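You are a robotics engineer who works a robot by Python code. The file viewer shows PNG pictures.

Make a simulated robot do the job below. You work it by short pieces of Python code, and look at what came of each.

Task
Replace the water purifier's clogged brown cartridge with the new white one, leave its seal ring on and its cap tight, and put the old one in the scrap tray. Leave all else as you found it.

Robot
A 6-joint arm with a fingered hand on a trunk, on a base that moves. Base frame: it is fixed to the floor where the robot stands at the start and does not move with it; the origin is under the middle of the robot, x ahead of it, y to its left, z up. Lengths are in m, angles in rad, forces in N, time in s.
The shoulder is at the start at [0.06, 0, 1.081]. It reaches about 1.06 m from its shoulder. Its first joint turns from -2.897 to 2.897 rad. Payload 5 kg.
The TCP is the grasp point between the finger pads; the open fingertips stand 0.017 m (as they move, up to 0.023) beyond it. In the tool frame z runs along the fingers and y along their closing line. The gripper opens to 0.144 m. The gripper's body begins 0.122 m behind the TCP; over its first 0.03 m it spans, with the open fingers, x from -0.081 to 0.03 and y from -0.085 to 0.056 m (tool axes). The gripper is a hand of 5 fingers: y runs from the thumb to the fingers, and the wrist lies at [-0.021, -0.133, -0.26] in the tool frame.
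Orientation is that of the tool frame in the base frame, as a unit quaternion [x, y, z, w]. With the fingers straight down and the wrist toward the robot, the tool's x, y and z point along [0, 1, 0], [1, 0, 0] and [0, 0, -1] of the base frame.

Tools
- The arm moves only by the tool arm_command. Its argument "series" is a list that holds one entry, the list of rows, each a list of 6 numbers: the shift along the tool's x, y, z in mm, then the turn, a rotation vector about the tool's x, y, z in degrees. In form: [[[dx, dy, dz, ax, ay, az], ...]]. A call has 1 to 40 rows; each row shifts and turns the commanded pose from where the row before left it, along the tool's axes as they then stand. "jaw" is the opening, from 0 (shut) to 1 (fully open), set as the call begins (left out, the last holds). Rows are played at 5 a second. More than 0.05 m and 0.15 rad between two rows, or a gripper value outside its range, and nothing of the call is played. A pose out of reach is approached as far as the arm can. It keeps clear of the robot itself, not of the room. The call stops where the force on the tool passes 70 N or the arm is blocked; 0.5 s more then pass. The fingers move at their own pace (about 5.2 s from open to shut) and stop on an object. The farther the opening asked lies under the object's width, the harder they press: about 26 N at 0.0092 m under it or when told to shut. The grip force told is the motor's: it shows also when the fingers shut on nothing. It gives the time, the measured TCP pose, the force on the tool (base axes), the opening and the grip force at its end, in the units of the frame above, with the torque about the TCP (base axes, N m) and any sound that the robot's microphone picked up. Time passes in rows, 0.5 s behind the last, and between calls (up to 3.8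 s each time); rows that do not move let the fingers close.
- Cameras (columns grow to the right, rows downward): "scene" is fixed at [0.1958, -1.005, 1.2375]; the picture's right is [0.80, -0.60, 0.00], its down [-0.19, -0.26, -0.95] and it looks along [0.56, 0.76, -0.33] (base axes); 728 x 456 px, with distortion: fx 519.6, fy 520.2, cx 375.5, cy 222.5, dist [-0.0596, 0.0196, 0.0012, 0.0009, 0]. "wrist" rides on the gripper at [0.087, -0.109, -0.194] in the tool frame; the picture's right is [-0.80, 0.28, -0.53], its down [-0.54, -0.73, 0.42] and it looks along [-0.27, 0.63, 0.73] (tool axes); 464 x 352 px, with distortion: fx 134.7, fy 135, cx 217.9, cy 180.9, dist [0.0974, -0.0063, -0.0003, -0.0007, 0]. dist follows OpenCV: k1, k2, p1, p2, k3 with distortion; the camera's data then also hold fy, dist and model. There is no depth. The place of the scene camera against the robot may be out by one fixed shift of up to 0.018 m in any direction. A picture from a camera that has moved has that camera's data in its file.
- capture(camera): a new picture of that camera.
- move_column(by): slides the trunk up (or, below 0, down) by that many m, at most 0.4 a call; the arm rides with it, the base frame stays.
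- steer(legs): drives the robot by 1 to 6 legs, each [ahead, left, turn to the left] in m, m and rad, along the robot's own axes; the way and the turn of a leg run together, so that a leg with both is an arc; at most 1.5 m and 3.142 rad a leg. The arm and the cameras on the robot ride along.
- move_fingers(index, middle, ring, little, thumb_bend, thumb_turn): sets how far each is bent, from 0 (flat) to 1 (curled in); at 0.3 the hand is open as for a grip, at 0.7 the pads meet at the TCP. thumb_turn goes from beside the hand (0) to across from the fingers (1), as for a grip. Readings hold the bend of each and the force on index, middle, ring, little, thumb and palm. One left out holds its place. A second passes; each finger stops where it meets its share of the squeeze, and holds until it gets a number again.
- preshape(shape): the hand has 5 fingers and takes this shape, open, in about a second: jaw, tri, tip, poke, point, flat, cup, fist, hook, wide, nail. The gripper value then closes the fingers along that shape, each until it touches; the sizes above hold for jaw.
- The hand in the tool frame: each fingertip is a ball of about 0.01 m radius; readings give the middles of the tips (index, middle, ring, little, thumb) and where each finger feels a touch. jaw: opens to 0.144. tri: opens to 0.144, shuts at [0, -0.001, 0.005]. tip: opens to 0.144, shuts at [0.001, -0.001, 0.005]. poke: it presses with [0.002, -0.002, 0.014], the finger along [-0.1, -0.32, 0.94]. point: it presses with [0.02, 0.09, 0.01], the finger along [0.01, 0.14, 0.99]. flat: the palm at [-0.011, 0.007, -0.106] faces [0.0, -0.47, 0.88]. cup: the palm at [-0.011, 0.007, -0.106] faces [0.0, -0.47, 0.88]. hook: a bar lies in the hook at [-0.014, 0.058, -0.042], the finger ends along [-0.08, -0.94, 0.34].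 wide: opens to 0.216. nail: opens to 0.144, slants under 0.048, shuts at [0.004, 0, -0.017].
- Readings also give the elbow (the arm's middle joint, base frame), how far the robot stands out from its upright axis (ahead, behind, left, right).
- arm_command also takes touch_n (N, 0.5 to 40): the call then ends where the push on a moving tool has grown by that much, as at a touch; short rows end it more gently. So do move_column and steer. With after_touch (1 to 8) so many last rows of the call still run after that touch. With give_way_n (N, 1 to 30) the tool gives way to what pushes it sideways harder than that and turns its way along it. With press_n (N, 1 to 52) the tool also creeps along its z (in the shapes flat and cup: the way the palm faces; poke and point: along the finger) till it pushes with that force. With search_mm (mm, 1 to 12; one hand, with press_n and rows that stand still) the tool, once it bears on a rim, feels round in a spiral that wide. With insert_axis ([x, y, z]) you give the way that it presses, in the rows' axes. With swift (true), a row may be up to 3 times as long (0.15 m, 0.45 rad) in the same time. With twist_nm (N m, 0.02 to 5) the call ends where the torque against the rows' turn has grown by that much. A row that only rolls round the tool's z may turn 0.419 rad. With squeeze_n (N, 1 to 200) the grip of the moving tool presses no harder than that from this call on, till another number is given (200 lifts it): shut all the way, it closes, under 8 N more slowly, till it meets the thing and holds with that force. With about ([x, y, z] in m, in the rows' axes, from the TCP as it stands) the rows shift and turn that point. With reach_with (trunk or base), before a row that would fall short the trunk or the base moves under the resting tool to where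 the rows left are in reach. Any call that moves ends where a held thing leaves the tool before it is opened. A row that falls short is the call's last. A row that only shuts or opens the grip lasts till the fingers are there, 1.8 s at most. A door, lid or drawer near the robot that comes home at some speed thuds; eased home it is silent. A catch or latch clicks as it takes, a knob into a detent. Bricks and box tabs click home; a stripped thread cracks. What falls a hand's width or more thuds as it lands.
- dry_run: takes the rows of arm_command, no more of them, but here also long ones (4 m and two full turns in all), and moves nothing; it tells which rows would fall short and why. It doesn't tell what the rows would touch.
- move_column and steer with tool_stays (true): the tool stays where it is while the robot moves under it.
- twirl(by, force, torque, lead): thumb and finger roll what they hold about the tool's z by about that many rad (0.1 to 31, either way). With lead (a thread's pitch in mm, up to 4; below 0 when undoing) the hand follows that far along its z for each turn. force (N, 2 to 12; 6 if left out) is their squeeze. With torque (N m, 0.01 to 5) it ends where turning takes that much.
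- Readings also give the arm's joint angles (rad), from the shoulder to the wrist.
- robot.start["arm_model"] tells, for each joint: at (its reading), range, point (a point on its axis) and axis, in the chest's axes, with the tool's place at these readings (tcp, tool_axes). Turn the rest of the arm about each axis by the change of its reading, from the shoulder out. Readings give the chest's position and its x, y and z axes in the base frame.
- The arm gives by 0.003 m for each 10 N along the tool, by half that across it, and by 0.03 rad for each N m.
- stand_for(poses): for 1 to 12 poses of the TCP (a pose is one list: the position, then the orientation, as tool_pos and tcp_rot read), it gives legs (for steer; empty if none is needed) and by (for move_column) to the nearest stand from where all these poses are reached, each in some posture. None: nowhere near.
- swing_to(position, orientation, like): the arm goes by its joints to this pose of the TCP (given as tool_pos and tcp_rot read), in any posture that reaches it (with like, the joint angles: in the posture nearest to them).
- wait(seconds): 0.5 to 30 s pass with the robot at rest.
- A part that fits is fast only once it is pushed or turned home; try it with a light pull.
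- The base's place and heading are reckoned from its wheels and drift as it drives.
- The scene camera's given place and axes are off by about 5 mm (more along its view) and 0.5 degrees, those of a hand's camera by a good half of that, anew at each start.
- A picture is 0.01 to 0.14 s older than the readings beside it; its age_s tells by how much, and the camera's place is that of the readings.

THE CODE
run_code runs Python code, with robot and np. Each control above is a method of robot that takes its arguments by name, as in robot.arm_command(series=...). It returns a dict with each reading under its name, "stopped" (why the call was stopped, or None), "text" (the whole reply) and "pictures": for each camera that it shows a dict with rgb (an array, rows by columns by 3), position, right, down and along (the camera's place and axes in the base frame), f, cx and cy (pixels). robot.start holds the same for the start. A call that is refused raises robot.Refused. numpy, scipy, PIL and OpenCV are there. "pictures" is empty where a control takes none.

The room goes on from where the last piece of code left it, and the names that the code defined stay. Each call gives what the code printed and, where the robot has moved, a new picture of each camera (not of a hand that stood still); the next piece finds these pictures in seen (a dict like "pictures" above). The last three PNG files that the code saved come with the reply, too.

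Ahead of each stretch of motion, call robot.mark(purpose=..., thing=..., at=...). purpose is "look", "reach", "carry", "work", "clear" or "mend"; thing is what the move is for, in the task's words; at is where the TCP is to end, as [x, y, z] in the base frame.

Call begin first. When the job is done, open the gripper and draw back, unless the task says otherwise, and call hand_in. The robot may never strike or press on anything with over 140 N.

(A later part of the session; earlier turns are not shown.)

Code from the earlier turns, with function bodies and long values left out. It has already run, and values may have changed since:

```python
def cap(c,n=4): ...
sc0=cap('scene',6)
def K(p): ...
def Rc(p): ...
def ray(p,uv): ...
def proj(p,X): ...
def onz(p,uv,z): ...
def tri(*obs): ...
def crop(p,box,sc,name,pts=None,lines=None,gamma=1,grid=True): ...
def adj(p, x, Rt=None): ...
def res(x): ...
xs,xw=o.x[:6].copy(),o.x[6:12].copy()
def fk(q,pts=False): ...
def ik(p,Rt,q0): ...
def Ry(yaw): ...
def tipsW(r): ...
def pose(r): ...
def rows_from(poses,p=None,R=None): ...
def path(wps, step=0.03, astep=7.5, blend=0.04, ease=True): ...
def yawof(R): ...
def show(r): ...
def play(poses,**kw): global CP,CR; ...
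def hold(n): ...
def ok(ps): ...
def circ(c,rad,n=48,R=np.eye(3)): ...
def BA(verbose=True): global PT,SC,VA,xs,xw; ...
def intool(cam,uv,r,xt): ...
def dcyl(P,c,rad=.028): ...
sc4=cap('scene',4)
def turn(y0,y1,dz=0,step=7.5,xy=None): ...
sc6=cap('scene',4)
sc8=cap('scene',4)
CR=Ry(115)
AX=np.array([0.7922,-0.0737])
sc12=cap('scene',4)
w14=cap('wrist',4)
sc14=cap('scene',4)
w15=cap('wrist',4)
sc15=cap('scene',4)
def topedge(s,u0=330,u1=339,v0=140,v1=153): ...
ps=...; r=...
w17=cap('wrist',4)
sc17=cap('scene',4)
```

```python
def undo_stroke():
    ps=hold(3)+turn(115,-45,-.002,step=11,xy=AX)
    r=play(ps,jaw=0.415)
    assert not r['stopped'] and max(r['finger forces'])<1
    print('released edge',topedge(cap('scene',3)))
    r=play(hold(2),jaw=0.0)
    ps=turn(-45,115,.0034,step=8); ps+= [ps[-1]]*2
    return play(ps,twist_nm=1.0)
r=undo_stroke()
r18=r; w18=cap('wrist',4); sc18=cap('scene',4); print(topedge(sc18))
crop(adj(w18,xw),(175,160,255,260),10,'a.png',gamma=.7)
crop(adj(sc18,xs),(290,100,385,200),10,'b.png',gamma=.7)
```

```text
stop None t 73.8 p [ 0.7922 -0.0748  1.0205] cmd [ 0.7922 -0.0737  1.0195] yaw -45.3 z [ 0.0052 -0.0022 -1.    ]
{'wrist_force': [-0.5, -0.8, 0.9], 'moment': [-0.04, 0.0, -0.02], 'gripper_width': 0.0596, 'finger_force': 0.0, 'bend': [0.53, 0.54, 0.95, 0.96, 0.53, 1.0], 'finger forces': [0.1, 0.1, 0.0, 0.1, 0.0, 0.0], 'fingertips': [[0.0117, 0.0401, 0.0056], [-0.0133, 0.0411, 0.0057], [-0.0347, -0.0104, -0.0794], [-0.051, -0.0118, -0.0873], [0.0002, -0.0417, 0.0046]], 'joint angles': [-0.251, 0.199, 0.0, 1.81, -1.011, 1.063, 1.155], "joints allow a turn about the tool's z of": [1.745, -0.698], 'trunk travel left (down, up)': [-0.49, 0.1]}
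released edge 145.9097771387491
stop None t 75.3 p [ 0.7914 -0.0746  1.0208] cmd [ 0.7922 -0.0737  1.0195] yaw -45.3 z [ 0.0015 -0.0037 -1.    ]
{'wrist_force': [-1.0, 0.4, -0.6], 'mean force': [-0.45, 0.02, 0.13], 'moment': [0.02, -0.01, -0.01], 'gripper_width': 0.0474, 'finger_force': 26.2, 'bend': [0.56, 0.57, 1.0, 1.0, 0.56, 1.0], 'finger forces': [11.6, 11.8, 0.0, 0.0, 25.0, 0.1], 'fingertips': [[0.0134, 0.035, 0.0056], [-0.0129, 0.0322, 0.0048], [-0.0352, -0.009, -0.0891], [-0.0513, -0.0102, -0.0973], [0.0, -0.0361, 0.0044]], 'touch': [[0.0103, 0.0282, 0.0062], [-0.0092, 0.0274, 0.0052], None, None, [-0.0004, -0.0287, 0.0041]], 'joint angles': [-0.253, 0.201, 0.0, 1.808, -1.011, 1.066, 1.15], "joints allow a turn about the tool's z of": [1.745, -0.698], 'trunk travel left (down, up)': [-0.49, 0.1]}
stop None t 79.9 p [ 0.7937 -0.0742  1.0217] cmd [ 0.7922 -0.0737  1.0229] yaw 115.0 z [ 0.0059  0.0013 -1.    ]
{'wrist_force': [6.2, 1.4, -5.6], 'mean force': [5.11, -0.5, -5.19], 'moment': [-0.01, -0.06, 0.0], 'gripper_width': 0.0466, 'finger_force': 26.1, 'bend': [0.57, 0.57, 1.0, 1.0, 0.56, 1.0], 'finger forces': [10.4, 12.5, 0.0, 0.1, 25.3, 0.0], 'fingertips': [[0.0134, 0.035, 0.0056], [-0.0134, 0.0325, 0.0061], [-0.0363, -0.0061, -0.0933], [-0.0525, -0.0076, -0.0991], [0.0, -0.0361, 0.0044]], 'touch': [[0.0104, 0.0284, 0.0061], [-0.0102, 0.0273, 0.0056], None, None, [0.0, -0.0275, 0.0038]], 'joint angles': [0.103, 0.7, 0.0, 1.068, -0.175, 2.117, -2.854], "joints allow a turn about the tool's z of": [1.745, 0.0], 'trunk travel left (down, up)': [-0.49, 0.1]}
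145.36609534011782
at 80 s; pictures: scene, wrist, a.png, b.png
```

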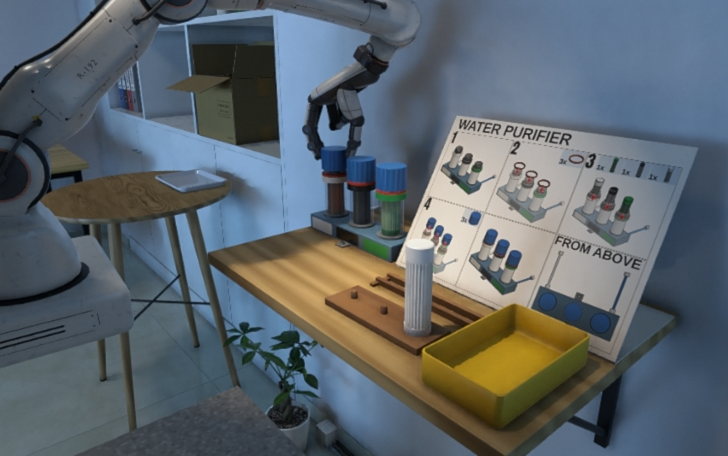

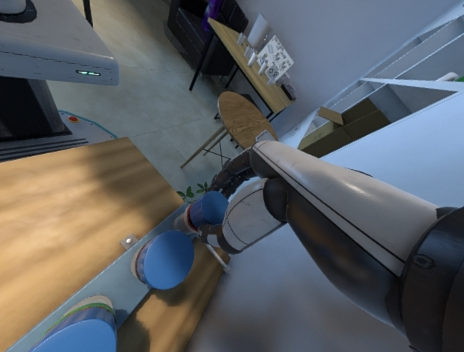

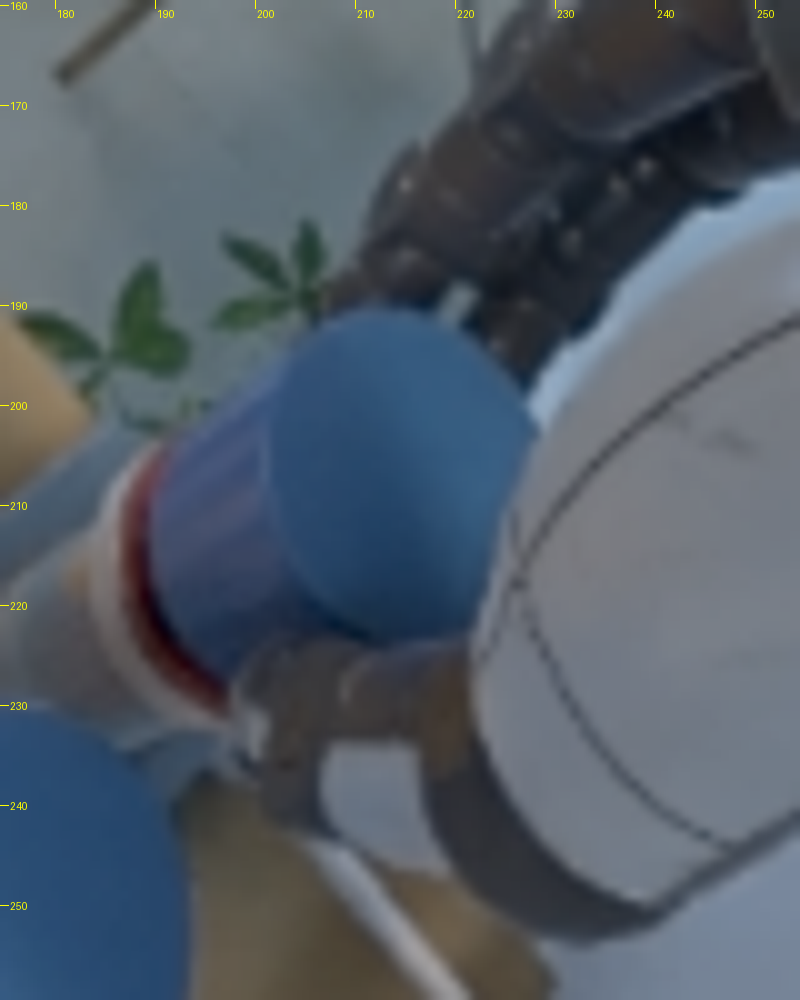

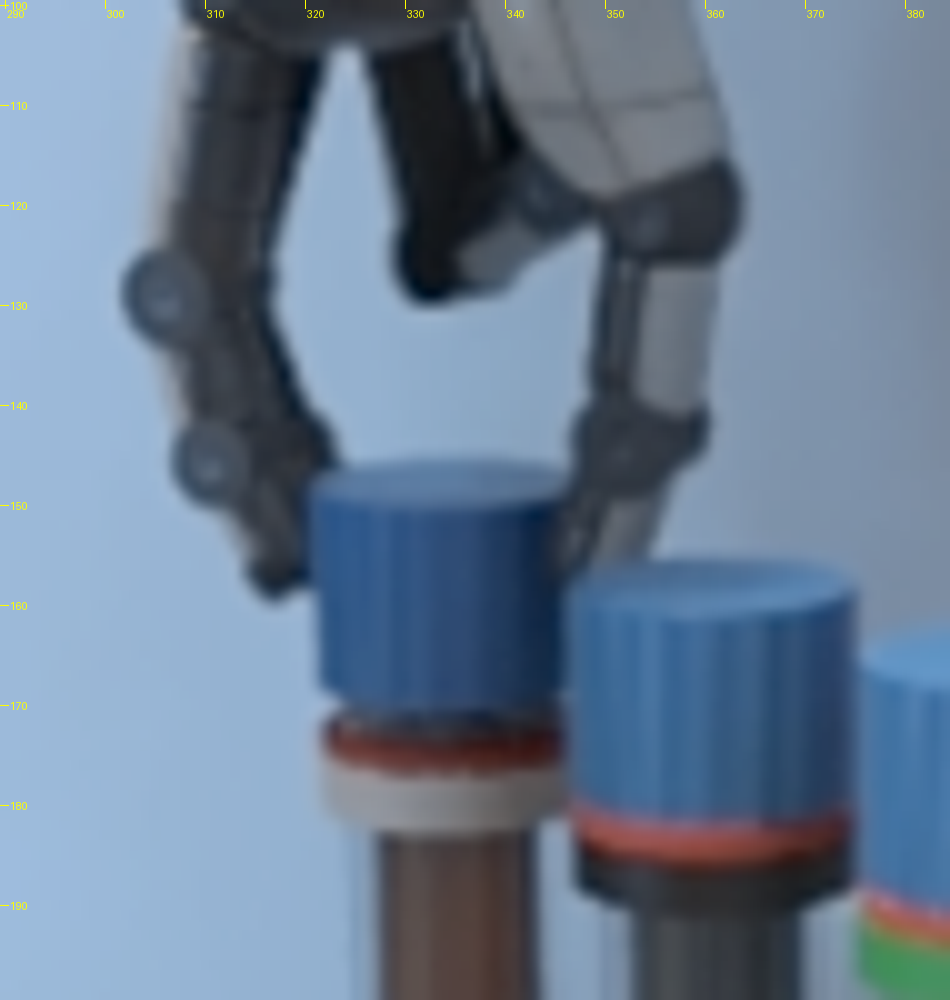

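```python
r=undo_stroke()
r19=r; w19=cap('wrist',4); sc19=cap('scene',4); print(topedge(sc19,v0=136))
crop(adj(w19,xw),(175,160,255,260),10,'a.png',gamma=.7)
crop(adj(sc19,xs),(290,100,385,200),10,'b.png',gamma=.7)
```

```text
stop None t 86.2 p [ 0.7917 -0.0743  1.0228] cmd [ 0.7922 -0.0737  1.0209] yaw -45.2 z [ 0.0018  0.0008 -1.    ]
{'wrist_force': [-0.9, -0.8, 0.5], 'moment': [0.02, -0.01, 0.0], 'gripper_width': 0.0587, 'finger_force': 0.1, 'bend': [0.53, 0.53, 0.95, 0.96, 0.54, 1.0], 'finger forces': [0.0, 0.0, 0.0, 0.1, 0.0, 0.0], 'fingertips': [[0.012, 0.0402, 0.0058], [-0.0132, 0.0397, 0.0059], [-0.0345, -0.0101, -0.0795], [-0.0515, -0.0117, -0.0885], [0.0004, -0.0408, 0.0034]], 'joint angles': [-0.25, 0.197, 0.0, 1.803, -1.0, 1.066, 1.138], "joints allow a turn about the tool's z of": [1.745, -0.698], 'trunk travel left (down, up)': [-0.49, 0.1]}
released edge 145.39187279151943
stop None t 87.7 p [ 0.7917 -0.0736  1.0232] cmd [ 0.7922 -0.0737  1.0209] yaw -45.0 z [-0.0026  0.0011 -1.    ]
{'wrist_force': [-0.3, -0.6, 0.0], 'mean force': [-0.28, -0.39, 0.03], 'moment': [0.03, 0.01, 0.01], 'gripper_width': 0.0479, 'finger_force': 25.6, 'bend': [0.56, 0.57, 1.0, 1.0, 0.57, 1.0], 'finger forces': [11.7, 12.1, 0.0, 0.1, 25.0, 0.1], 'fingertips': [[0.012, 0.0355, 0.0051], [-0.013, 0.0337, 0.0061], [-0.0348, -0.0094, -0.0892], [-0.0511, -0.0085, -0.0971], [0.0, -0.0362, 0.0044]], 'touch': [[0.0098, 0.0283, 0.005], [-0.0109, 0.0277, 0.007], None, None, [0.0013, -0.0281, 0.0039]], 'joint angles': [-0.251, 0.199, 0.0, 1.803, -1.0, 1.07, 1.133], "joints allow a turn about the tool's z of": [1.745, -0.698], 'trunk travel left (down, up)': [-0.49, 0.1]}
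stop None t 92.5 p [ 0.7933 -0.0734  1.0272] cmd [ 0.7922 -0.0737  1.0243] yaw 114.8 z [-0.0004  0.002  -1.    ]
{'wrist_force': [0.9, -0.6, -0.3], 'mean force': [0.07, -0.22, -0.43], 'moment': [-0.05, -0.02, 0.0], 'gripper_width': 0.0473, 'finger_force': 25.7, 'bend': [0.56, 0.57, 1.0, 1.0, 0.57, 1.0], 'finger forces': [11.5, 12.3, 0.0, 0.0, 25.3, 0.1], 'fingertips': [[0.012, 0.0355, 0.0051], [-0.013, 0.0337, 0.0061], [-0.0358, -0.0064, -0.0932], [-0.0523, -0.0089, -0.1], [0.0, -0.0362, 0.0044]], 'touch': [[0.0097, 0.0283, 0.0054], [-0.0099, 0.0276, 0.0064], None, None, [0.0003, -0.0281, 0.0042]], 'joint angles': [0.103, 0.705, 0.0, 1.049, -0.187, 2.143, -2.855], "joints allow a turn about the tool's z of": [1.745, 0.0], 'trunk travel left (down, up)': [-0.49, 0.1]}
143.69223205506393
at 92 s; pictures: scene, wrist, a.png, b.png
```

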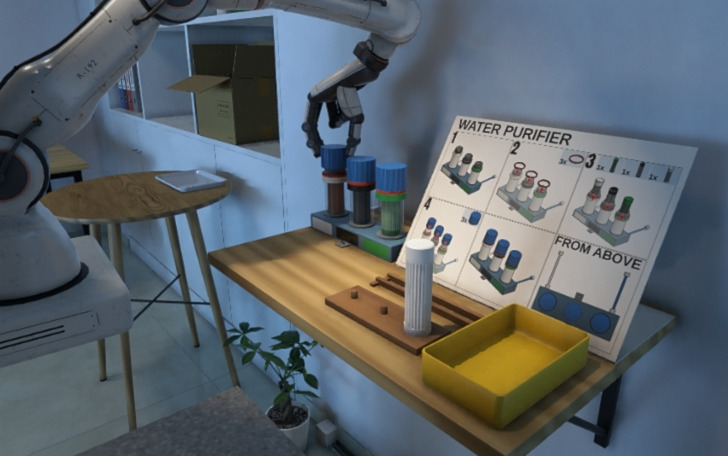

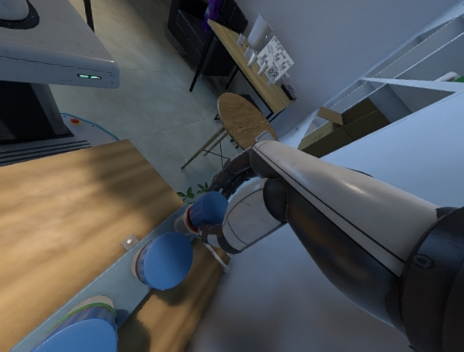

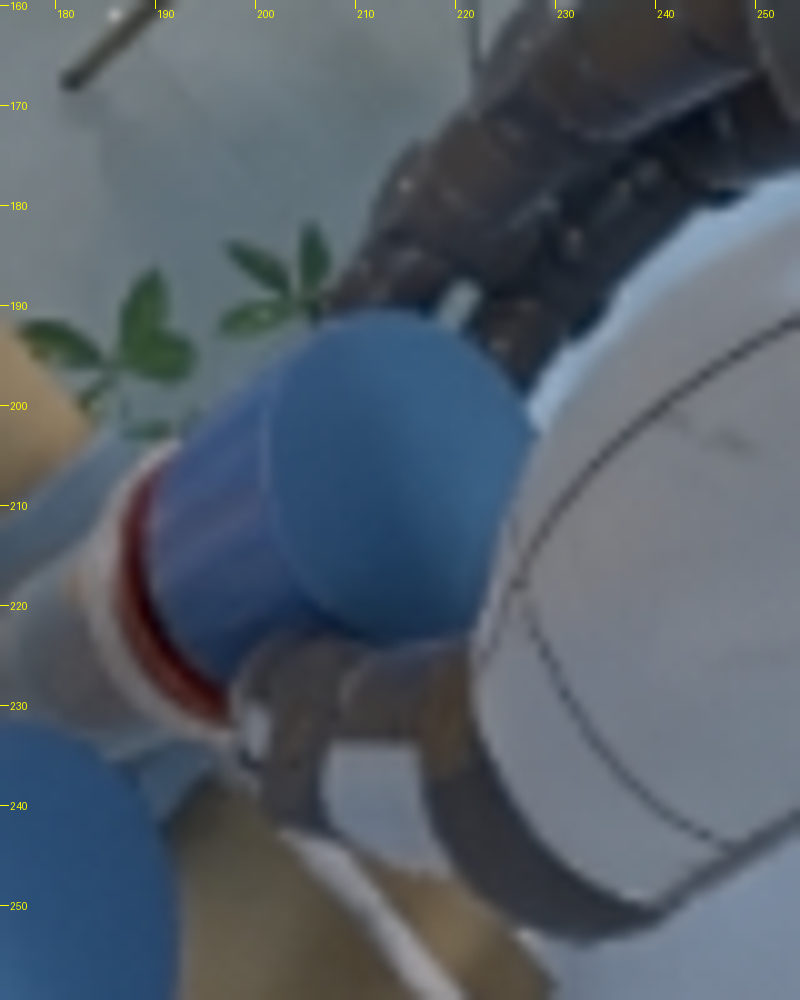

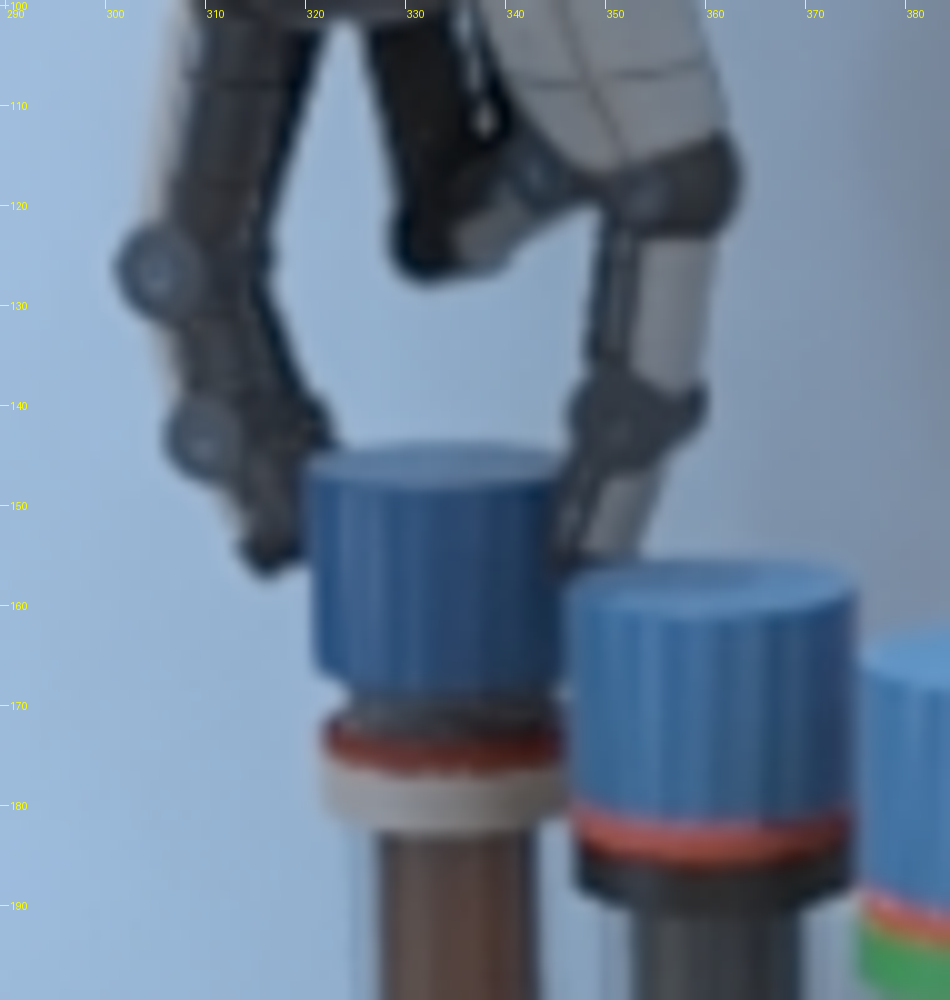

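```python
CP=np.array([0.7922,-0.0741,1.0263])
PARK=np.array([0.645,-0.14])
robot.mark(purpose='carry',thing="the purifier's cap",at=[*PARK,0.883])
ps=path([([0.7928,-0.0741,1.085],Ry(115))],step=.012)
ok(ps+[(np.array([*PARK,1.06]),Ry(80)),(np.array([*PARK,.88]),Ry(75))])
ps=path([([0.7928,-0.0741,1.085],Ry(115)),([0.69,-0.12,1.085],Ry(92)),([*PARK,0.98],Ry(75)),([*PARK,0.897],Ry(75))],step=.022,blend=.018)
print(np.array([p for p,_ in ps]))
if ok(ps):
    r=play(ps)
r20=r; w20=cap('wrist',4); sc20=cap('scene',6)
crop(adj(w20,xw),(150,130,330,310),5,'a.png',gamma=.7)
crop(adj(sc20,xs),(305,135,365,225),11,'b.png',gamma=.7)
crop(adj(sc20,xs),(240,170,340,270),9,'c.png',gamma=.7)
```

```text
9 every row is in reach
[[ 0.7923 -0.0741  1.0349]
 [ 0.7925 -0.0741  1.0521]
 [ 0.7921 -0.0743  1.0729]
 [ 0.7829 -0.0785  1.0841]
 [ 0.7641 -0.0869  1.085 ]
 [ 0.7445 -0.0957  1.085 ]
 [ 0.7249 -0.1044  1.085 ]
 [ 0.7053 -0.1132  1.085 ]
 [ 0.6895 -0.1202  1.0785]
 [ 0.6798 -0.1245  1.0613]
 [ 0.6715 -0.1282  1.0419]
 [ 0.6632 -0.1319  1.0224]
 [ 0.6549 -0.1356  1.003 ]
 [ 0.6476 -0.1388  0.9833]
 [ 0.645  -0.14    0.9625]
 [ 0.645  -0.14    0.941 ]
 [ 0.645  -0.14    0.9195]
 [ 0.645  -0.14    0.9045]
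 [ 0.645  -0.14    0.897 ]]
19 every row is in reach
stop None t 97.4 p [ 0.6445 -0.1399  0.898 ] cmd [ 0.645 -0.14   0.897] yaw 74.8 z [-0.0042 -0.0015 -1.    ]
{'wrist_force': [-0.5, -0.7, -0.3], 'moment': [-0.02, 0.03, 0.01], 'gripper_width': 0.0474, 'finger_force': 26.4, 'bend': [0.56, 0.57, 1.0, 1.0, 0.57, 1.0], 'finger forces': [14.1, 14.1, 0.0, 0.0, 25.9, 0.0], 'fingertips': [[0.012, 0.0355, 0.0051], [-0.0115, 0.0328, 0.0048], [-0.0358, -0.0064, -0.0932], [-0.0523, -0.0089, -0.1], [0.0009, -0.036, 0.0036]], 'touch': [[0.0097, 0.0284, 0.0058], [-0.0105, 0.028, 0.0046], None, None, [0.002, -0.0279, 0.004]], 'joint angles': [0.346, 0.269, 0.0, 2.058, 0.436, 1.215, -2.466], "joints allow a turn about the tool's z of": [1.222, -0.698], 'trunk travel left (down, up)': [-0.49, 0.1]}
at 97 s; pictures: scene, wrist, a.png, b.png, c.png
```

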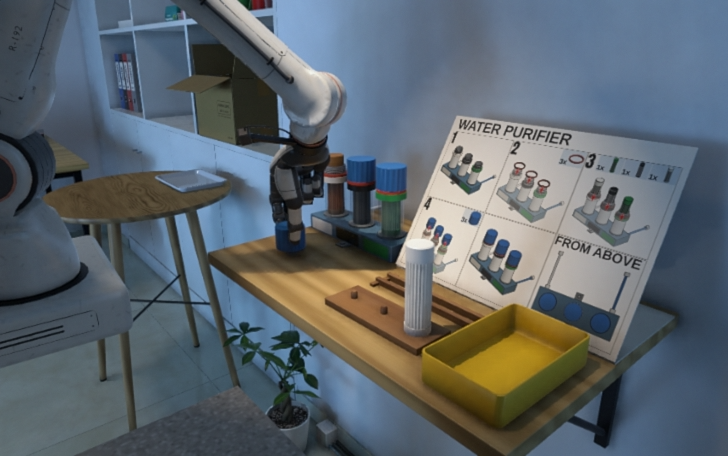

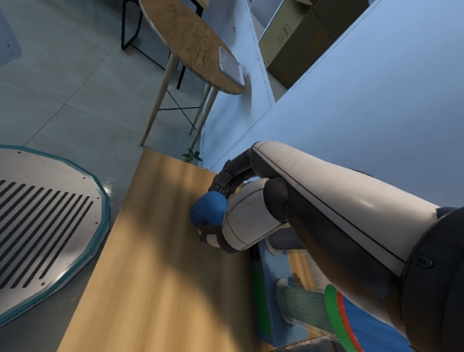

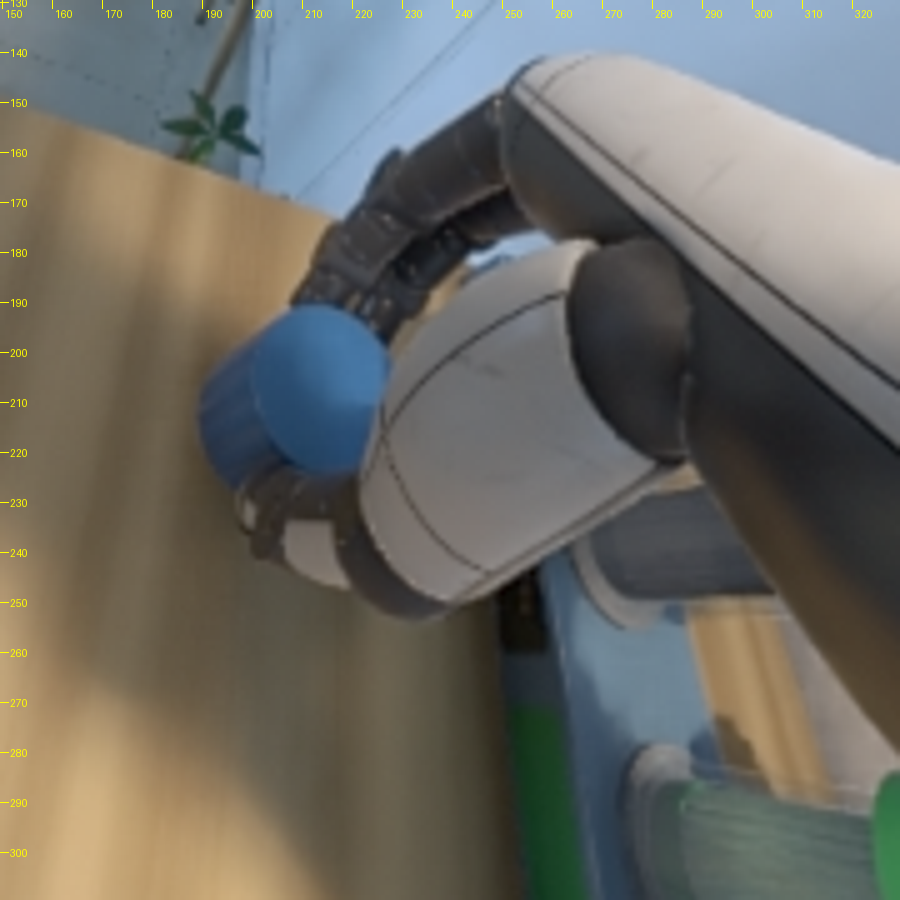

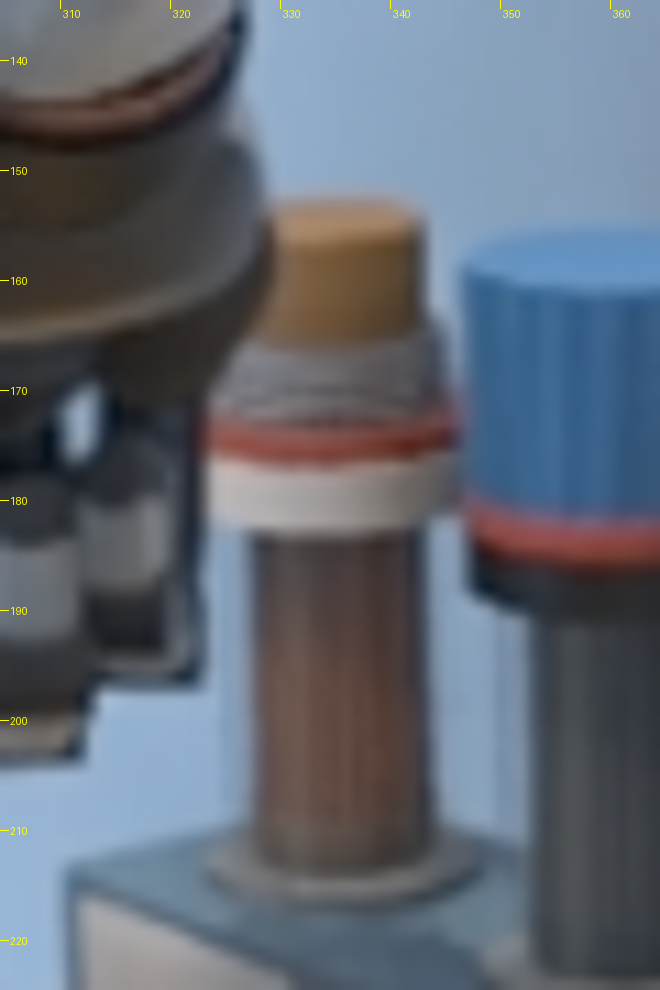

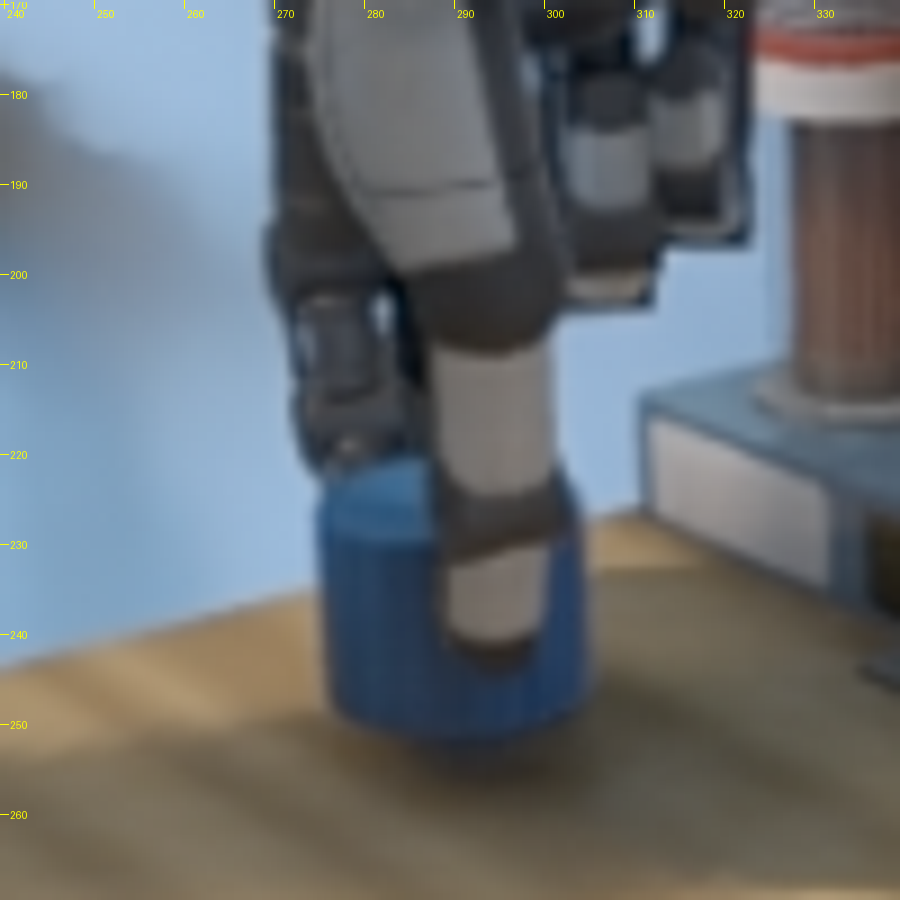

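```python
p0=CP.copy()
ps=[(p0-[0,0,d],CR) for d in (.004,.008,.011,.013,.015,.017,.019,.021,.023)]
r=play(ps,touch_n=3)
r21=r; sc21=cap('scene',4)
def zat(cam,uv,xy):
    o,d=ray(cam,uv); t=(np.array(xy)-o[:2])@d[:2]/(d[:2]@d[:2]); return o+t*d
print('old top',zat(SC,(334.6,154.4),AX),'neck top',zat(SC,(334.6,163.7),AX),'bottom',zat(SC,(335.6,211),AX))
# new cartridge
p3=PT['peg2']+(PT['peg2']-PT['peg1']); print(p3)
for z in (.856,.858,.86): 
    b=onz(SC,(416.8,329.3),z); print(b, zat(SC,(419.3,243.7),b[:2]))
b=onz(SC,(416.8,329.3),.858); t=zat(SC,(419.3,243.7),b[:2])
crop(SC,(385,228,455,348),9,'a.png',gamma=.7,lines=[circ(b,.017),circ([*b[:2],t[2]],.017)])
crop(adj(sc21,xs),(305,135,365,225),11,'b.png',gamma=.7,lines=[circ([*AX,1.018],.017),circ([*AX,.998],.022),circ([*AX,.89],.017)])
```

```text
stop stopped in row 6: the force on the tool changed by as much as was asked; the commanded pose now lies on the row's line, as far along as the tool got t 99.2 p [ 0.6446 -0.1389  0.8845] cmd [ 0.6446 -0.1389  0.8845] yaw 74.7 z [-0.0042 -0.0015 -1.    ]
{'wrist_force': [-1.1, 1.0, -0.7], 'moment': [-0.01, 0.01, -0.01], 'gripper_width': 0.0476, 'finger_force': 26.1, 'bend': [0.56, 0.57, 1.0, 1.0, 0.57, 1.0], 'finger forces': [13.0, 13.4, 0.1, 0.0, 25.4, 0.0], 'fingertips': [[0.012, 0.0355, 0.0051], [-0.0133, 0.0334, 0.0059], [-0.0358, -0.0064, -0.0932], [-0.0523, -0.0089, -0.1], [0.0004, -0.036, 0.0046]], 'touch': [[0.0097, 0.0284, 0.0054], [-0.0105, 0.0267, 0.004], None, None, [0.001, -0.0277, 0.0049]], 'joint angles': [0.346, 0.291, 0.0, 2.066, 0.459, 1.187, -2.482], "joints allow a turn about the tool's z of": [1.222, -0.698], 'trunk travel left (down, up)': [-0.49, 0.1], 'stopped in row 6': "the force on the tool changed by as much as was asked; the commanded pose now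 lies on the row's line, as far along as the tool got"}
old top [ 0.7928 -0.0741  1.0182] neck top [ 0.7924 -0.0738  0.9978] bottom [ 0.7921 -0.0736  0.8908]
[ 0.6352 -0.5294  0.8709]
[ 0.6396 -0.5241  0.856 ] [ 0.6395 -0.524   0.9864]
[ 0.6373 -0.5266  0.858 ] [ 0.6372 -0.5266  0.9877]
[ 0.635  -0.5292  0.86  ] [ 0.6349 -0.5291  0.989 ]
at 99 s; pictures: scene, wrist, a.png, b.png
```

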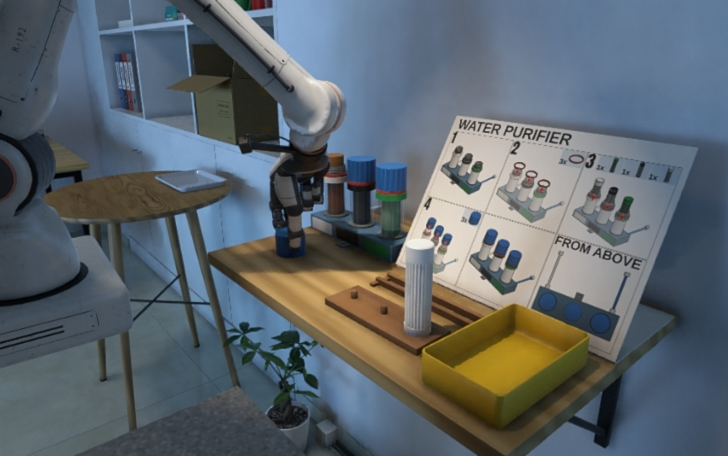

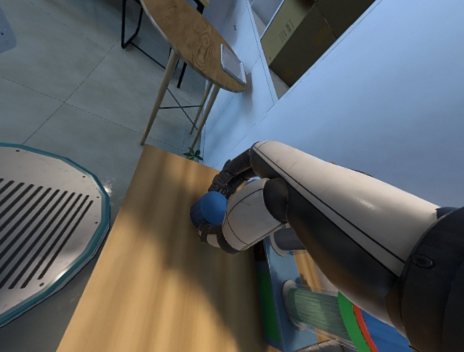

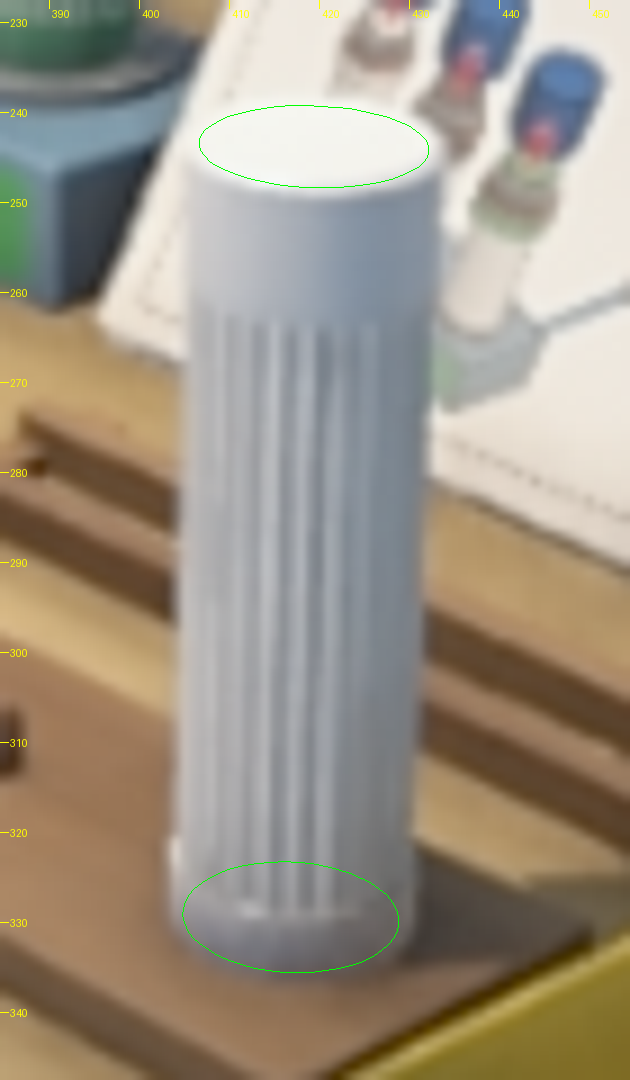

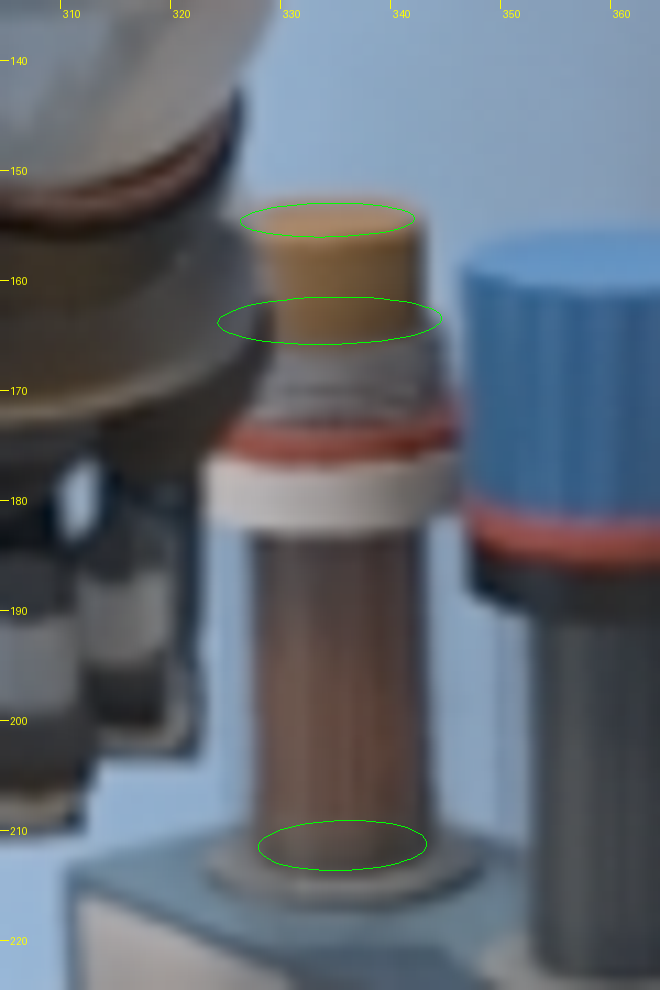

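```python
CP=np.array([0.6448,-0.1397,0.8842]); CR=Ry(75); CAPPOSE=CP.copy()
robot.mark(purpose='clear',thing="the purifier's cap",at=[*PARK,0.93])
r=play(hold(1),jaw=0.44)
AX=np.array([0.7924,-0.0740])
robot.mark(purpose='reach',thing="the clogged brown cartridge",at=[*AX,1.014])
ps=path([([*CAPPOSE[:2],0.96],Ry(75)),([0.70,-0.115,1.058],Ry(45)),([*AX,1.056],Ry(10)),([*AX,1.014],Ry(10))],step=.026,blend=.018)
print(np.array([p for p,_ in ps]))
if r['gripper_width']>.058 and ok(ps):
    r=play(ps)
r22=r; w22=cap('wrist',4); sc22=cap('scene',4)
L=[circ([*AX,1.0185],.0183),circ([*AX,.998],.023)]
crop(adj(w22,xw),(175,160,255,260),10,'a.png',gamma=.7,lines=L,pts=tipsW(r))
crop(adj(sc22,xs),(290,110,385,210),10,'b.png',gamma=.7,lines=L,pts=tipsW(r))
```

```text
stop None t 100.7 p [ 0.6456 -0.1395  0.885 ] cmd [ 0.6448 -0.1397  0.8842] yaw 74.8 z [-0.0042 -0.0015 -1.    ]
{'wrist_force': [0.3, -0.5, -0.4], 'mean force': [0.05, -0.03, -0.16], 'moment': [0.01, 0.0, -0.02], 'gripper_width': 0.0636, 'finger_force': 0.1, 'bend': [0.52, 0.53, 0.97, 0.98, 0.52, 1.0], 'finger forces': [0.1, 0.0, 0.0, 0.1, 0.0, 0.0], 'fingertips': [[0.0123, 0.042, 0.0056], [-0.0133, 0.041, 0.0059], [-0.0351, -0.0098, -0.0823], [-0.0518, -0.0105, -0.0918], [0.0001, -0.0435, 0.0034]], 'joint angles': [0.346, 0.295, 0.0, 2.065, 0.461, 1.185, -2.482], "joints allow a turn about the tool's z of": [1.222, -0.698], 'trunk travel left (down, up)': [-0.49, 0.1]}
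[[ 0.6448 -0.1397  0.8941]
 [ 0.6448 -0.1397  0.914 ]
 [ 0.6448 -0.1397  0.9389]
 [ 0.648  -0.1383  0.9628]
 [ 0.6585 -0.1336  0.9844]
 [ 0.6704 -0.1282  1.0055]
 [ 0.6824 -0.1229  1.0267]
 [ 0.6944 -0.1175  1.0474]
 [ 0.7099 -0.1106  1.0575]
 [ 0.7288 -0.1022  1.0574]
 [ 0.7477 -0.0938  1.057 ]
 [ 0.7666 -0.0854  1.0566]
 [ 0.7847 -0.0774  1.055 ]
 [ 0.7924 -0.074   1.04  ]
 [ 0.7924 -0.074   1.0227]
 [ 0.7924 -0.074   1.014 ]]
16 every row is in reach
stop None t 104.4 p [ 0.7929 -0.0728  1.015 ] cmd [ 0.7924 -0.074   1.014 ] yaw 9.8 z [-0.0043  0.001  -1.    ]
{'wrist_force': [-0.3, -0.1, -0.4], 'moment': [-0.03, -0.02, 0.0], 'gripper_width': 0.0636, 'finger_force': 0.1, 'bend': [0.52, 0.53, 0.95, 0.96, 0.52, 1.0], 'finger forces': [0.0, 0.1, 0.0, 0.0, 0.1, 0.0], 'fingertips': [[0.0123, 0.042, 0.0056], [-0.0133, 0.041, 0.0059], [-0.0347, -0.0098, -0.0781], [-0.0522, -0.0112, -0.088], [0.0001, -0.0435, 0.0034]], 'joint angles': [-0.002, 0.12, 0.0, 1.92, 0.086, 0.55, -0.476], "joints allow a turn about the tool's z of": [0.0, 0.0], 'trunk travel left (down, up)': [-0.49, 0.1]}
at 104 s; pictures: scene, wrist, a.png, b.png
```

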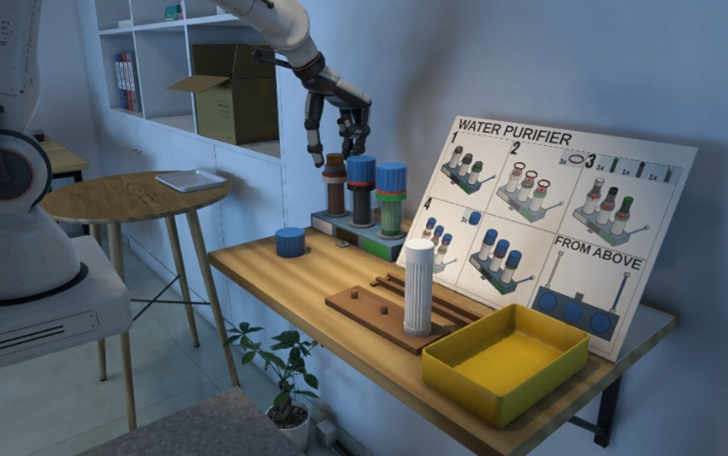

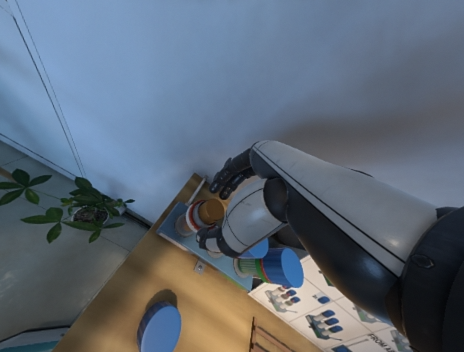

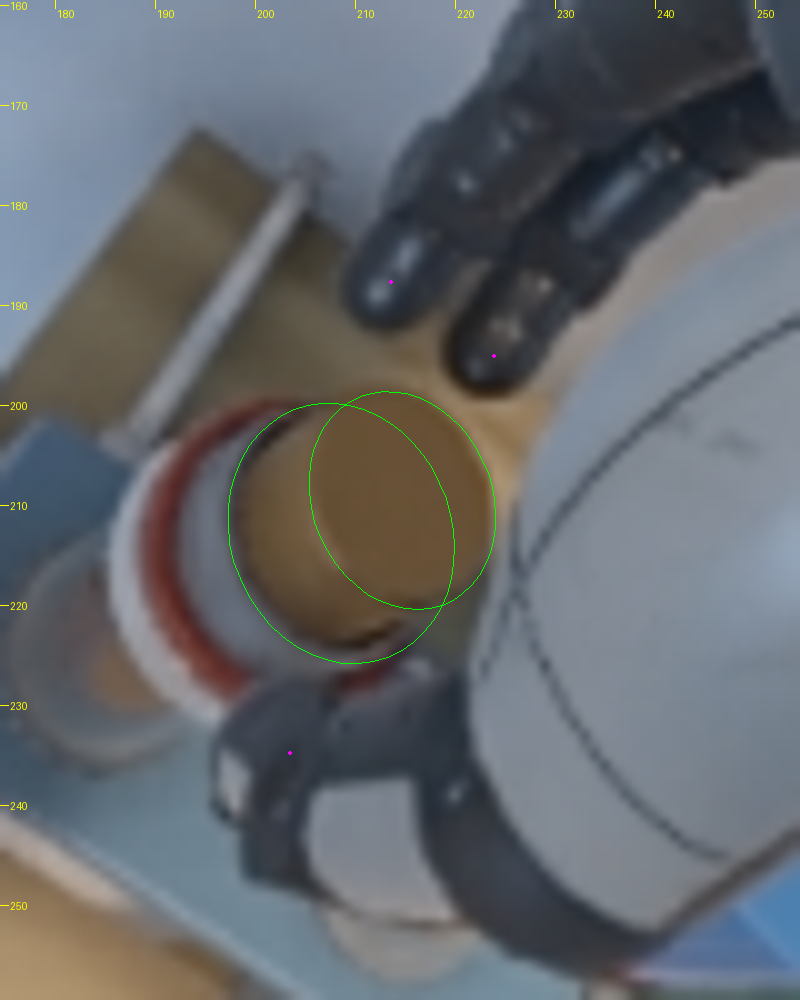

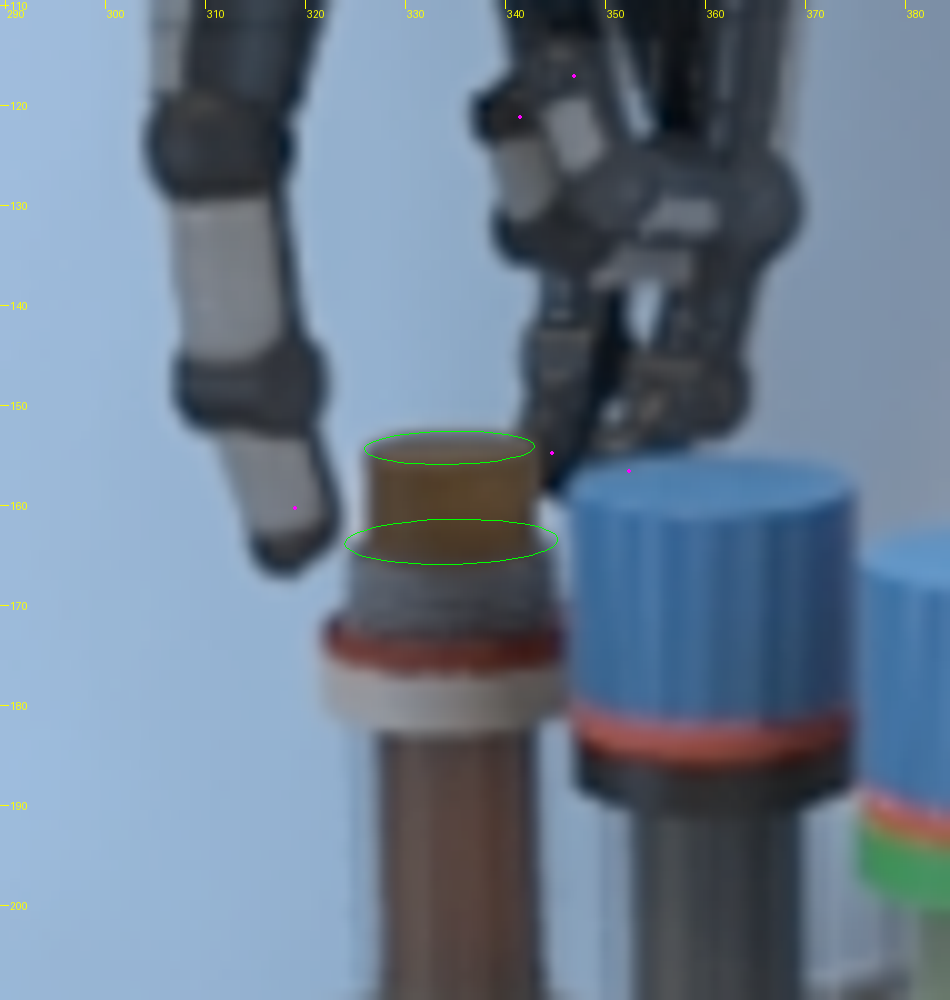

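```python
ps=[(CP-[0,0,.0007],CR)]*3
r=play(ps,jaw=0.0,squeeze_n=20)
r23=r; w23=cap('wrist',4); sc23=cap('scene',4)
if r['finger_force']>15 and r['gripper_width']>.02:
    robot.mark(purpose='work',thing="the clogged brown cartridge",at=[*AX,1.035])
    p0=CP.copy()
    r=play([(p0+[0,0,d],CR) for d in (.002,.005,.009,.014,.019)],touch_n=22)
r24=r; w24=cap('wrist',4); sc24=cap('scene',4)
crop(adj(w24,xw),(175,160,255,260),10,'a.png',gamma=.7,pts=tipsW(r))
crop(adj(sc24,xs),(290,120,385,220),10,'b.png',gamma=.7,pts=tipsW(r))
```

```text
stop None t 106.9 p [ 0.7932 -0.0738  1.0141] cmd [ 0.7924 -0.074   1.0133] yaw 10.0 z [-0.0013 -0.0015 -1.    ]
{'wrist_force': [2.5, -1.1, -0.2], 'mean force': [1.79, 0.19, -0.43], 'moment': [-0.01, -0.09, 0.02], 'gripper_width': 0.0303, 'finger_force': 13.9, 'bend': [0.62, 0.62, 1.0, 1.0, 0.61, 1.0], 'finger forces': [5.9, 7.2, 0.1, 0.0, 12.4, 0.0], 'fingertips': [[0.0118, 0.0242, 0.0051], [-0.0128, 0.0238, 0.0058], [-0.0351, -0.0091, -0.0901], [-0.0526, -0.0079, -0.0985], [0.0001, -0.0264, 0.0036]], 'touch': [[0.0086, 0.0169, 0.0058], [-0.0086, 0.0181, 0.0087], None, None, [0.0007, -0.0181, 0.0038]], 'joint angles': [0.0, 0.122, 0.0, 1.923, 0.091, 0.545, -0.482], "joints allow a turn about the tool's z of": [0.0, 0.0], 'trunk travel left (down, up)': [-0.49, 0.1]}
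at 107 s; pictures: scene, wrist, a.png, b.png
```

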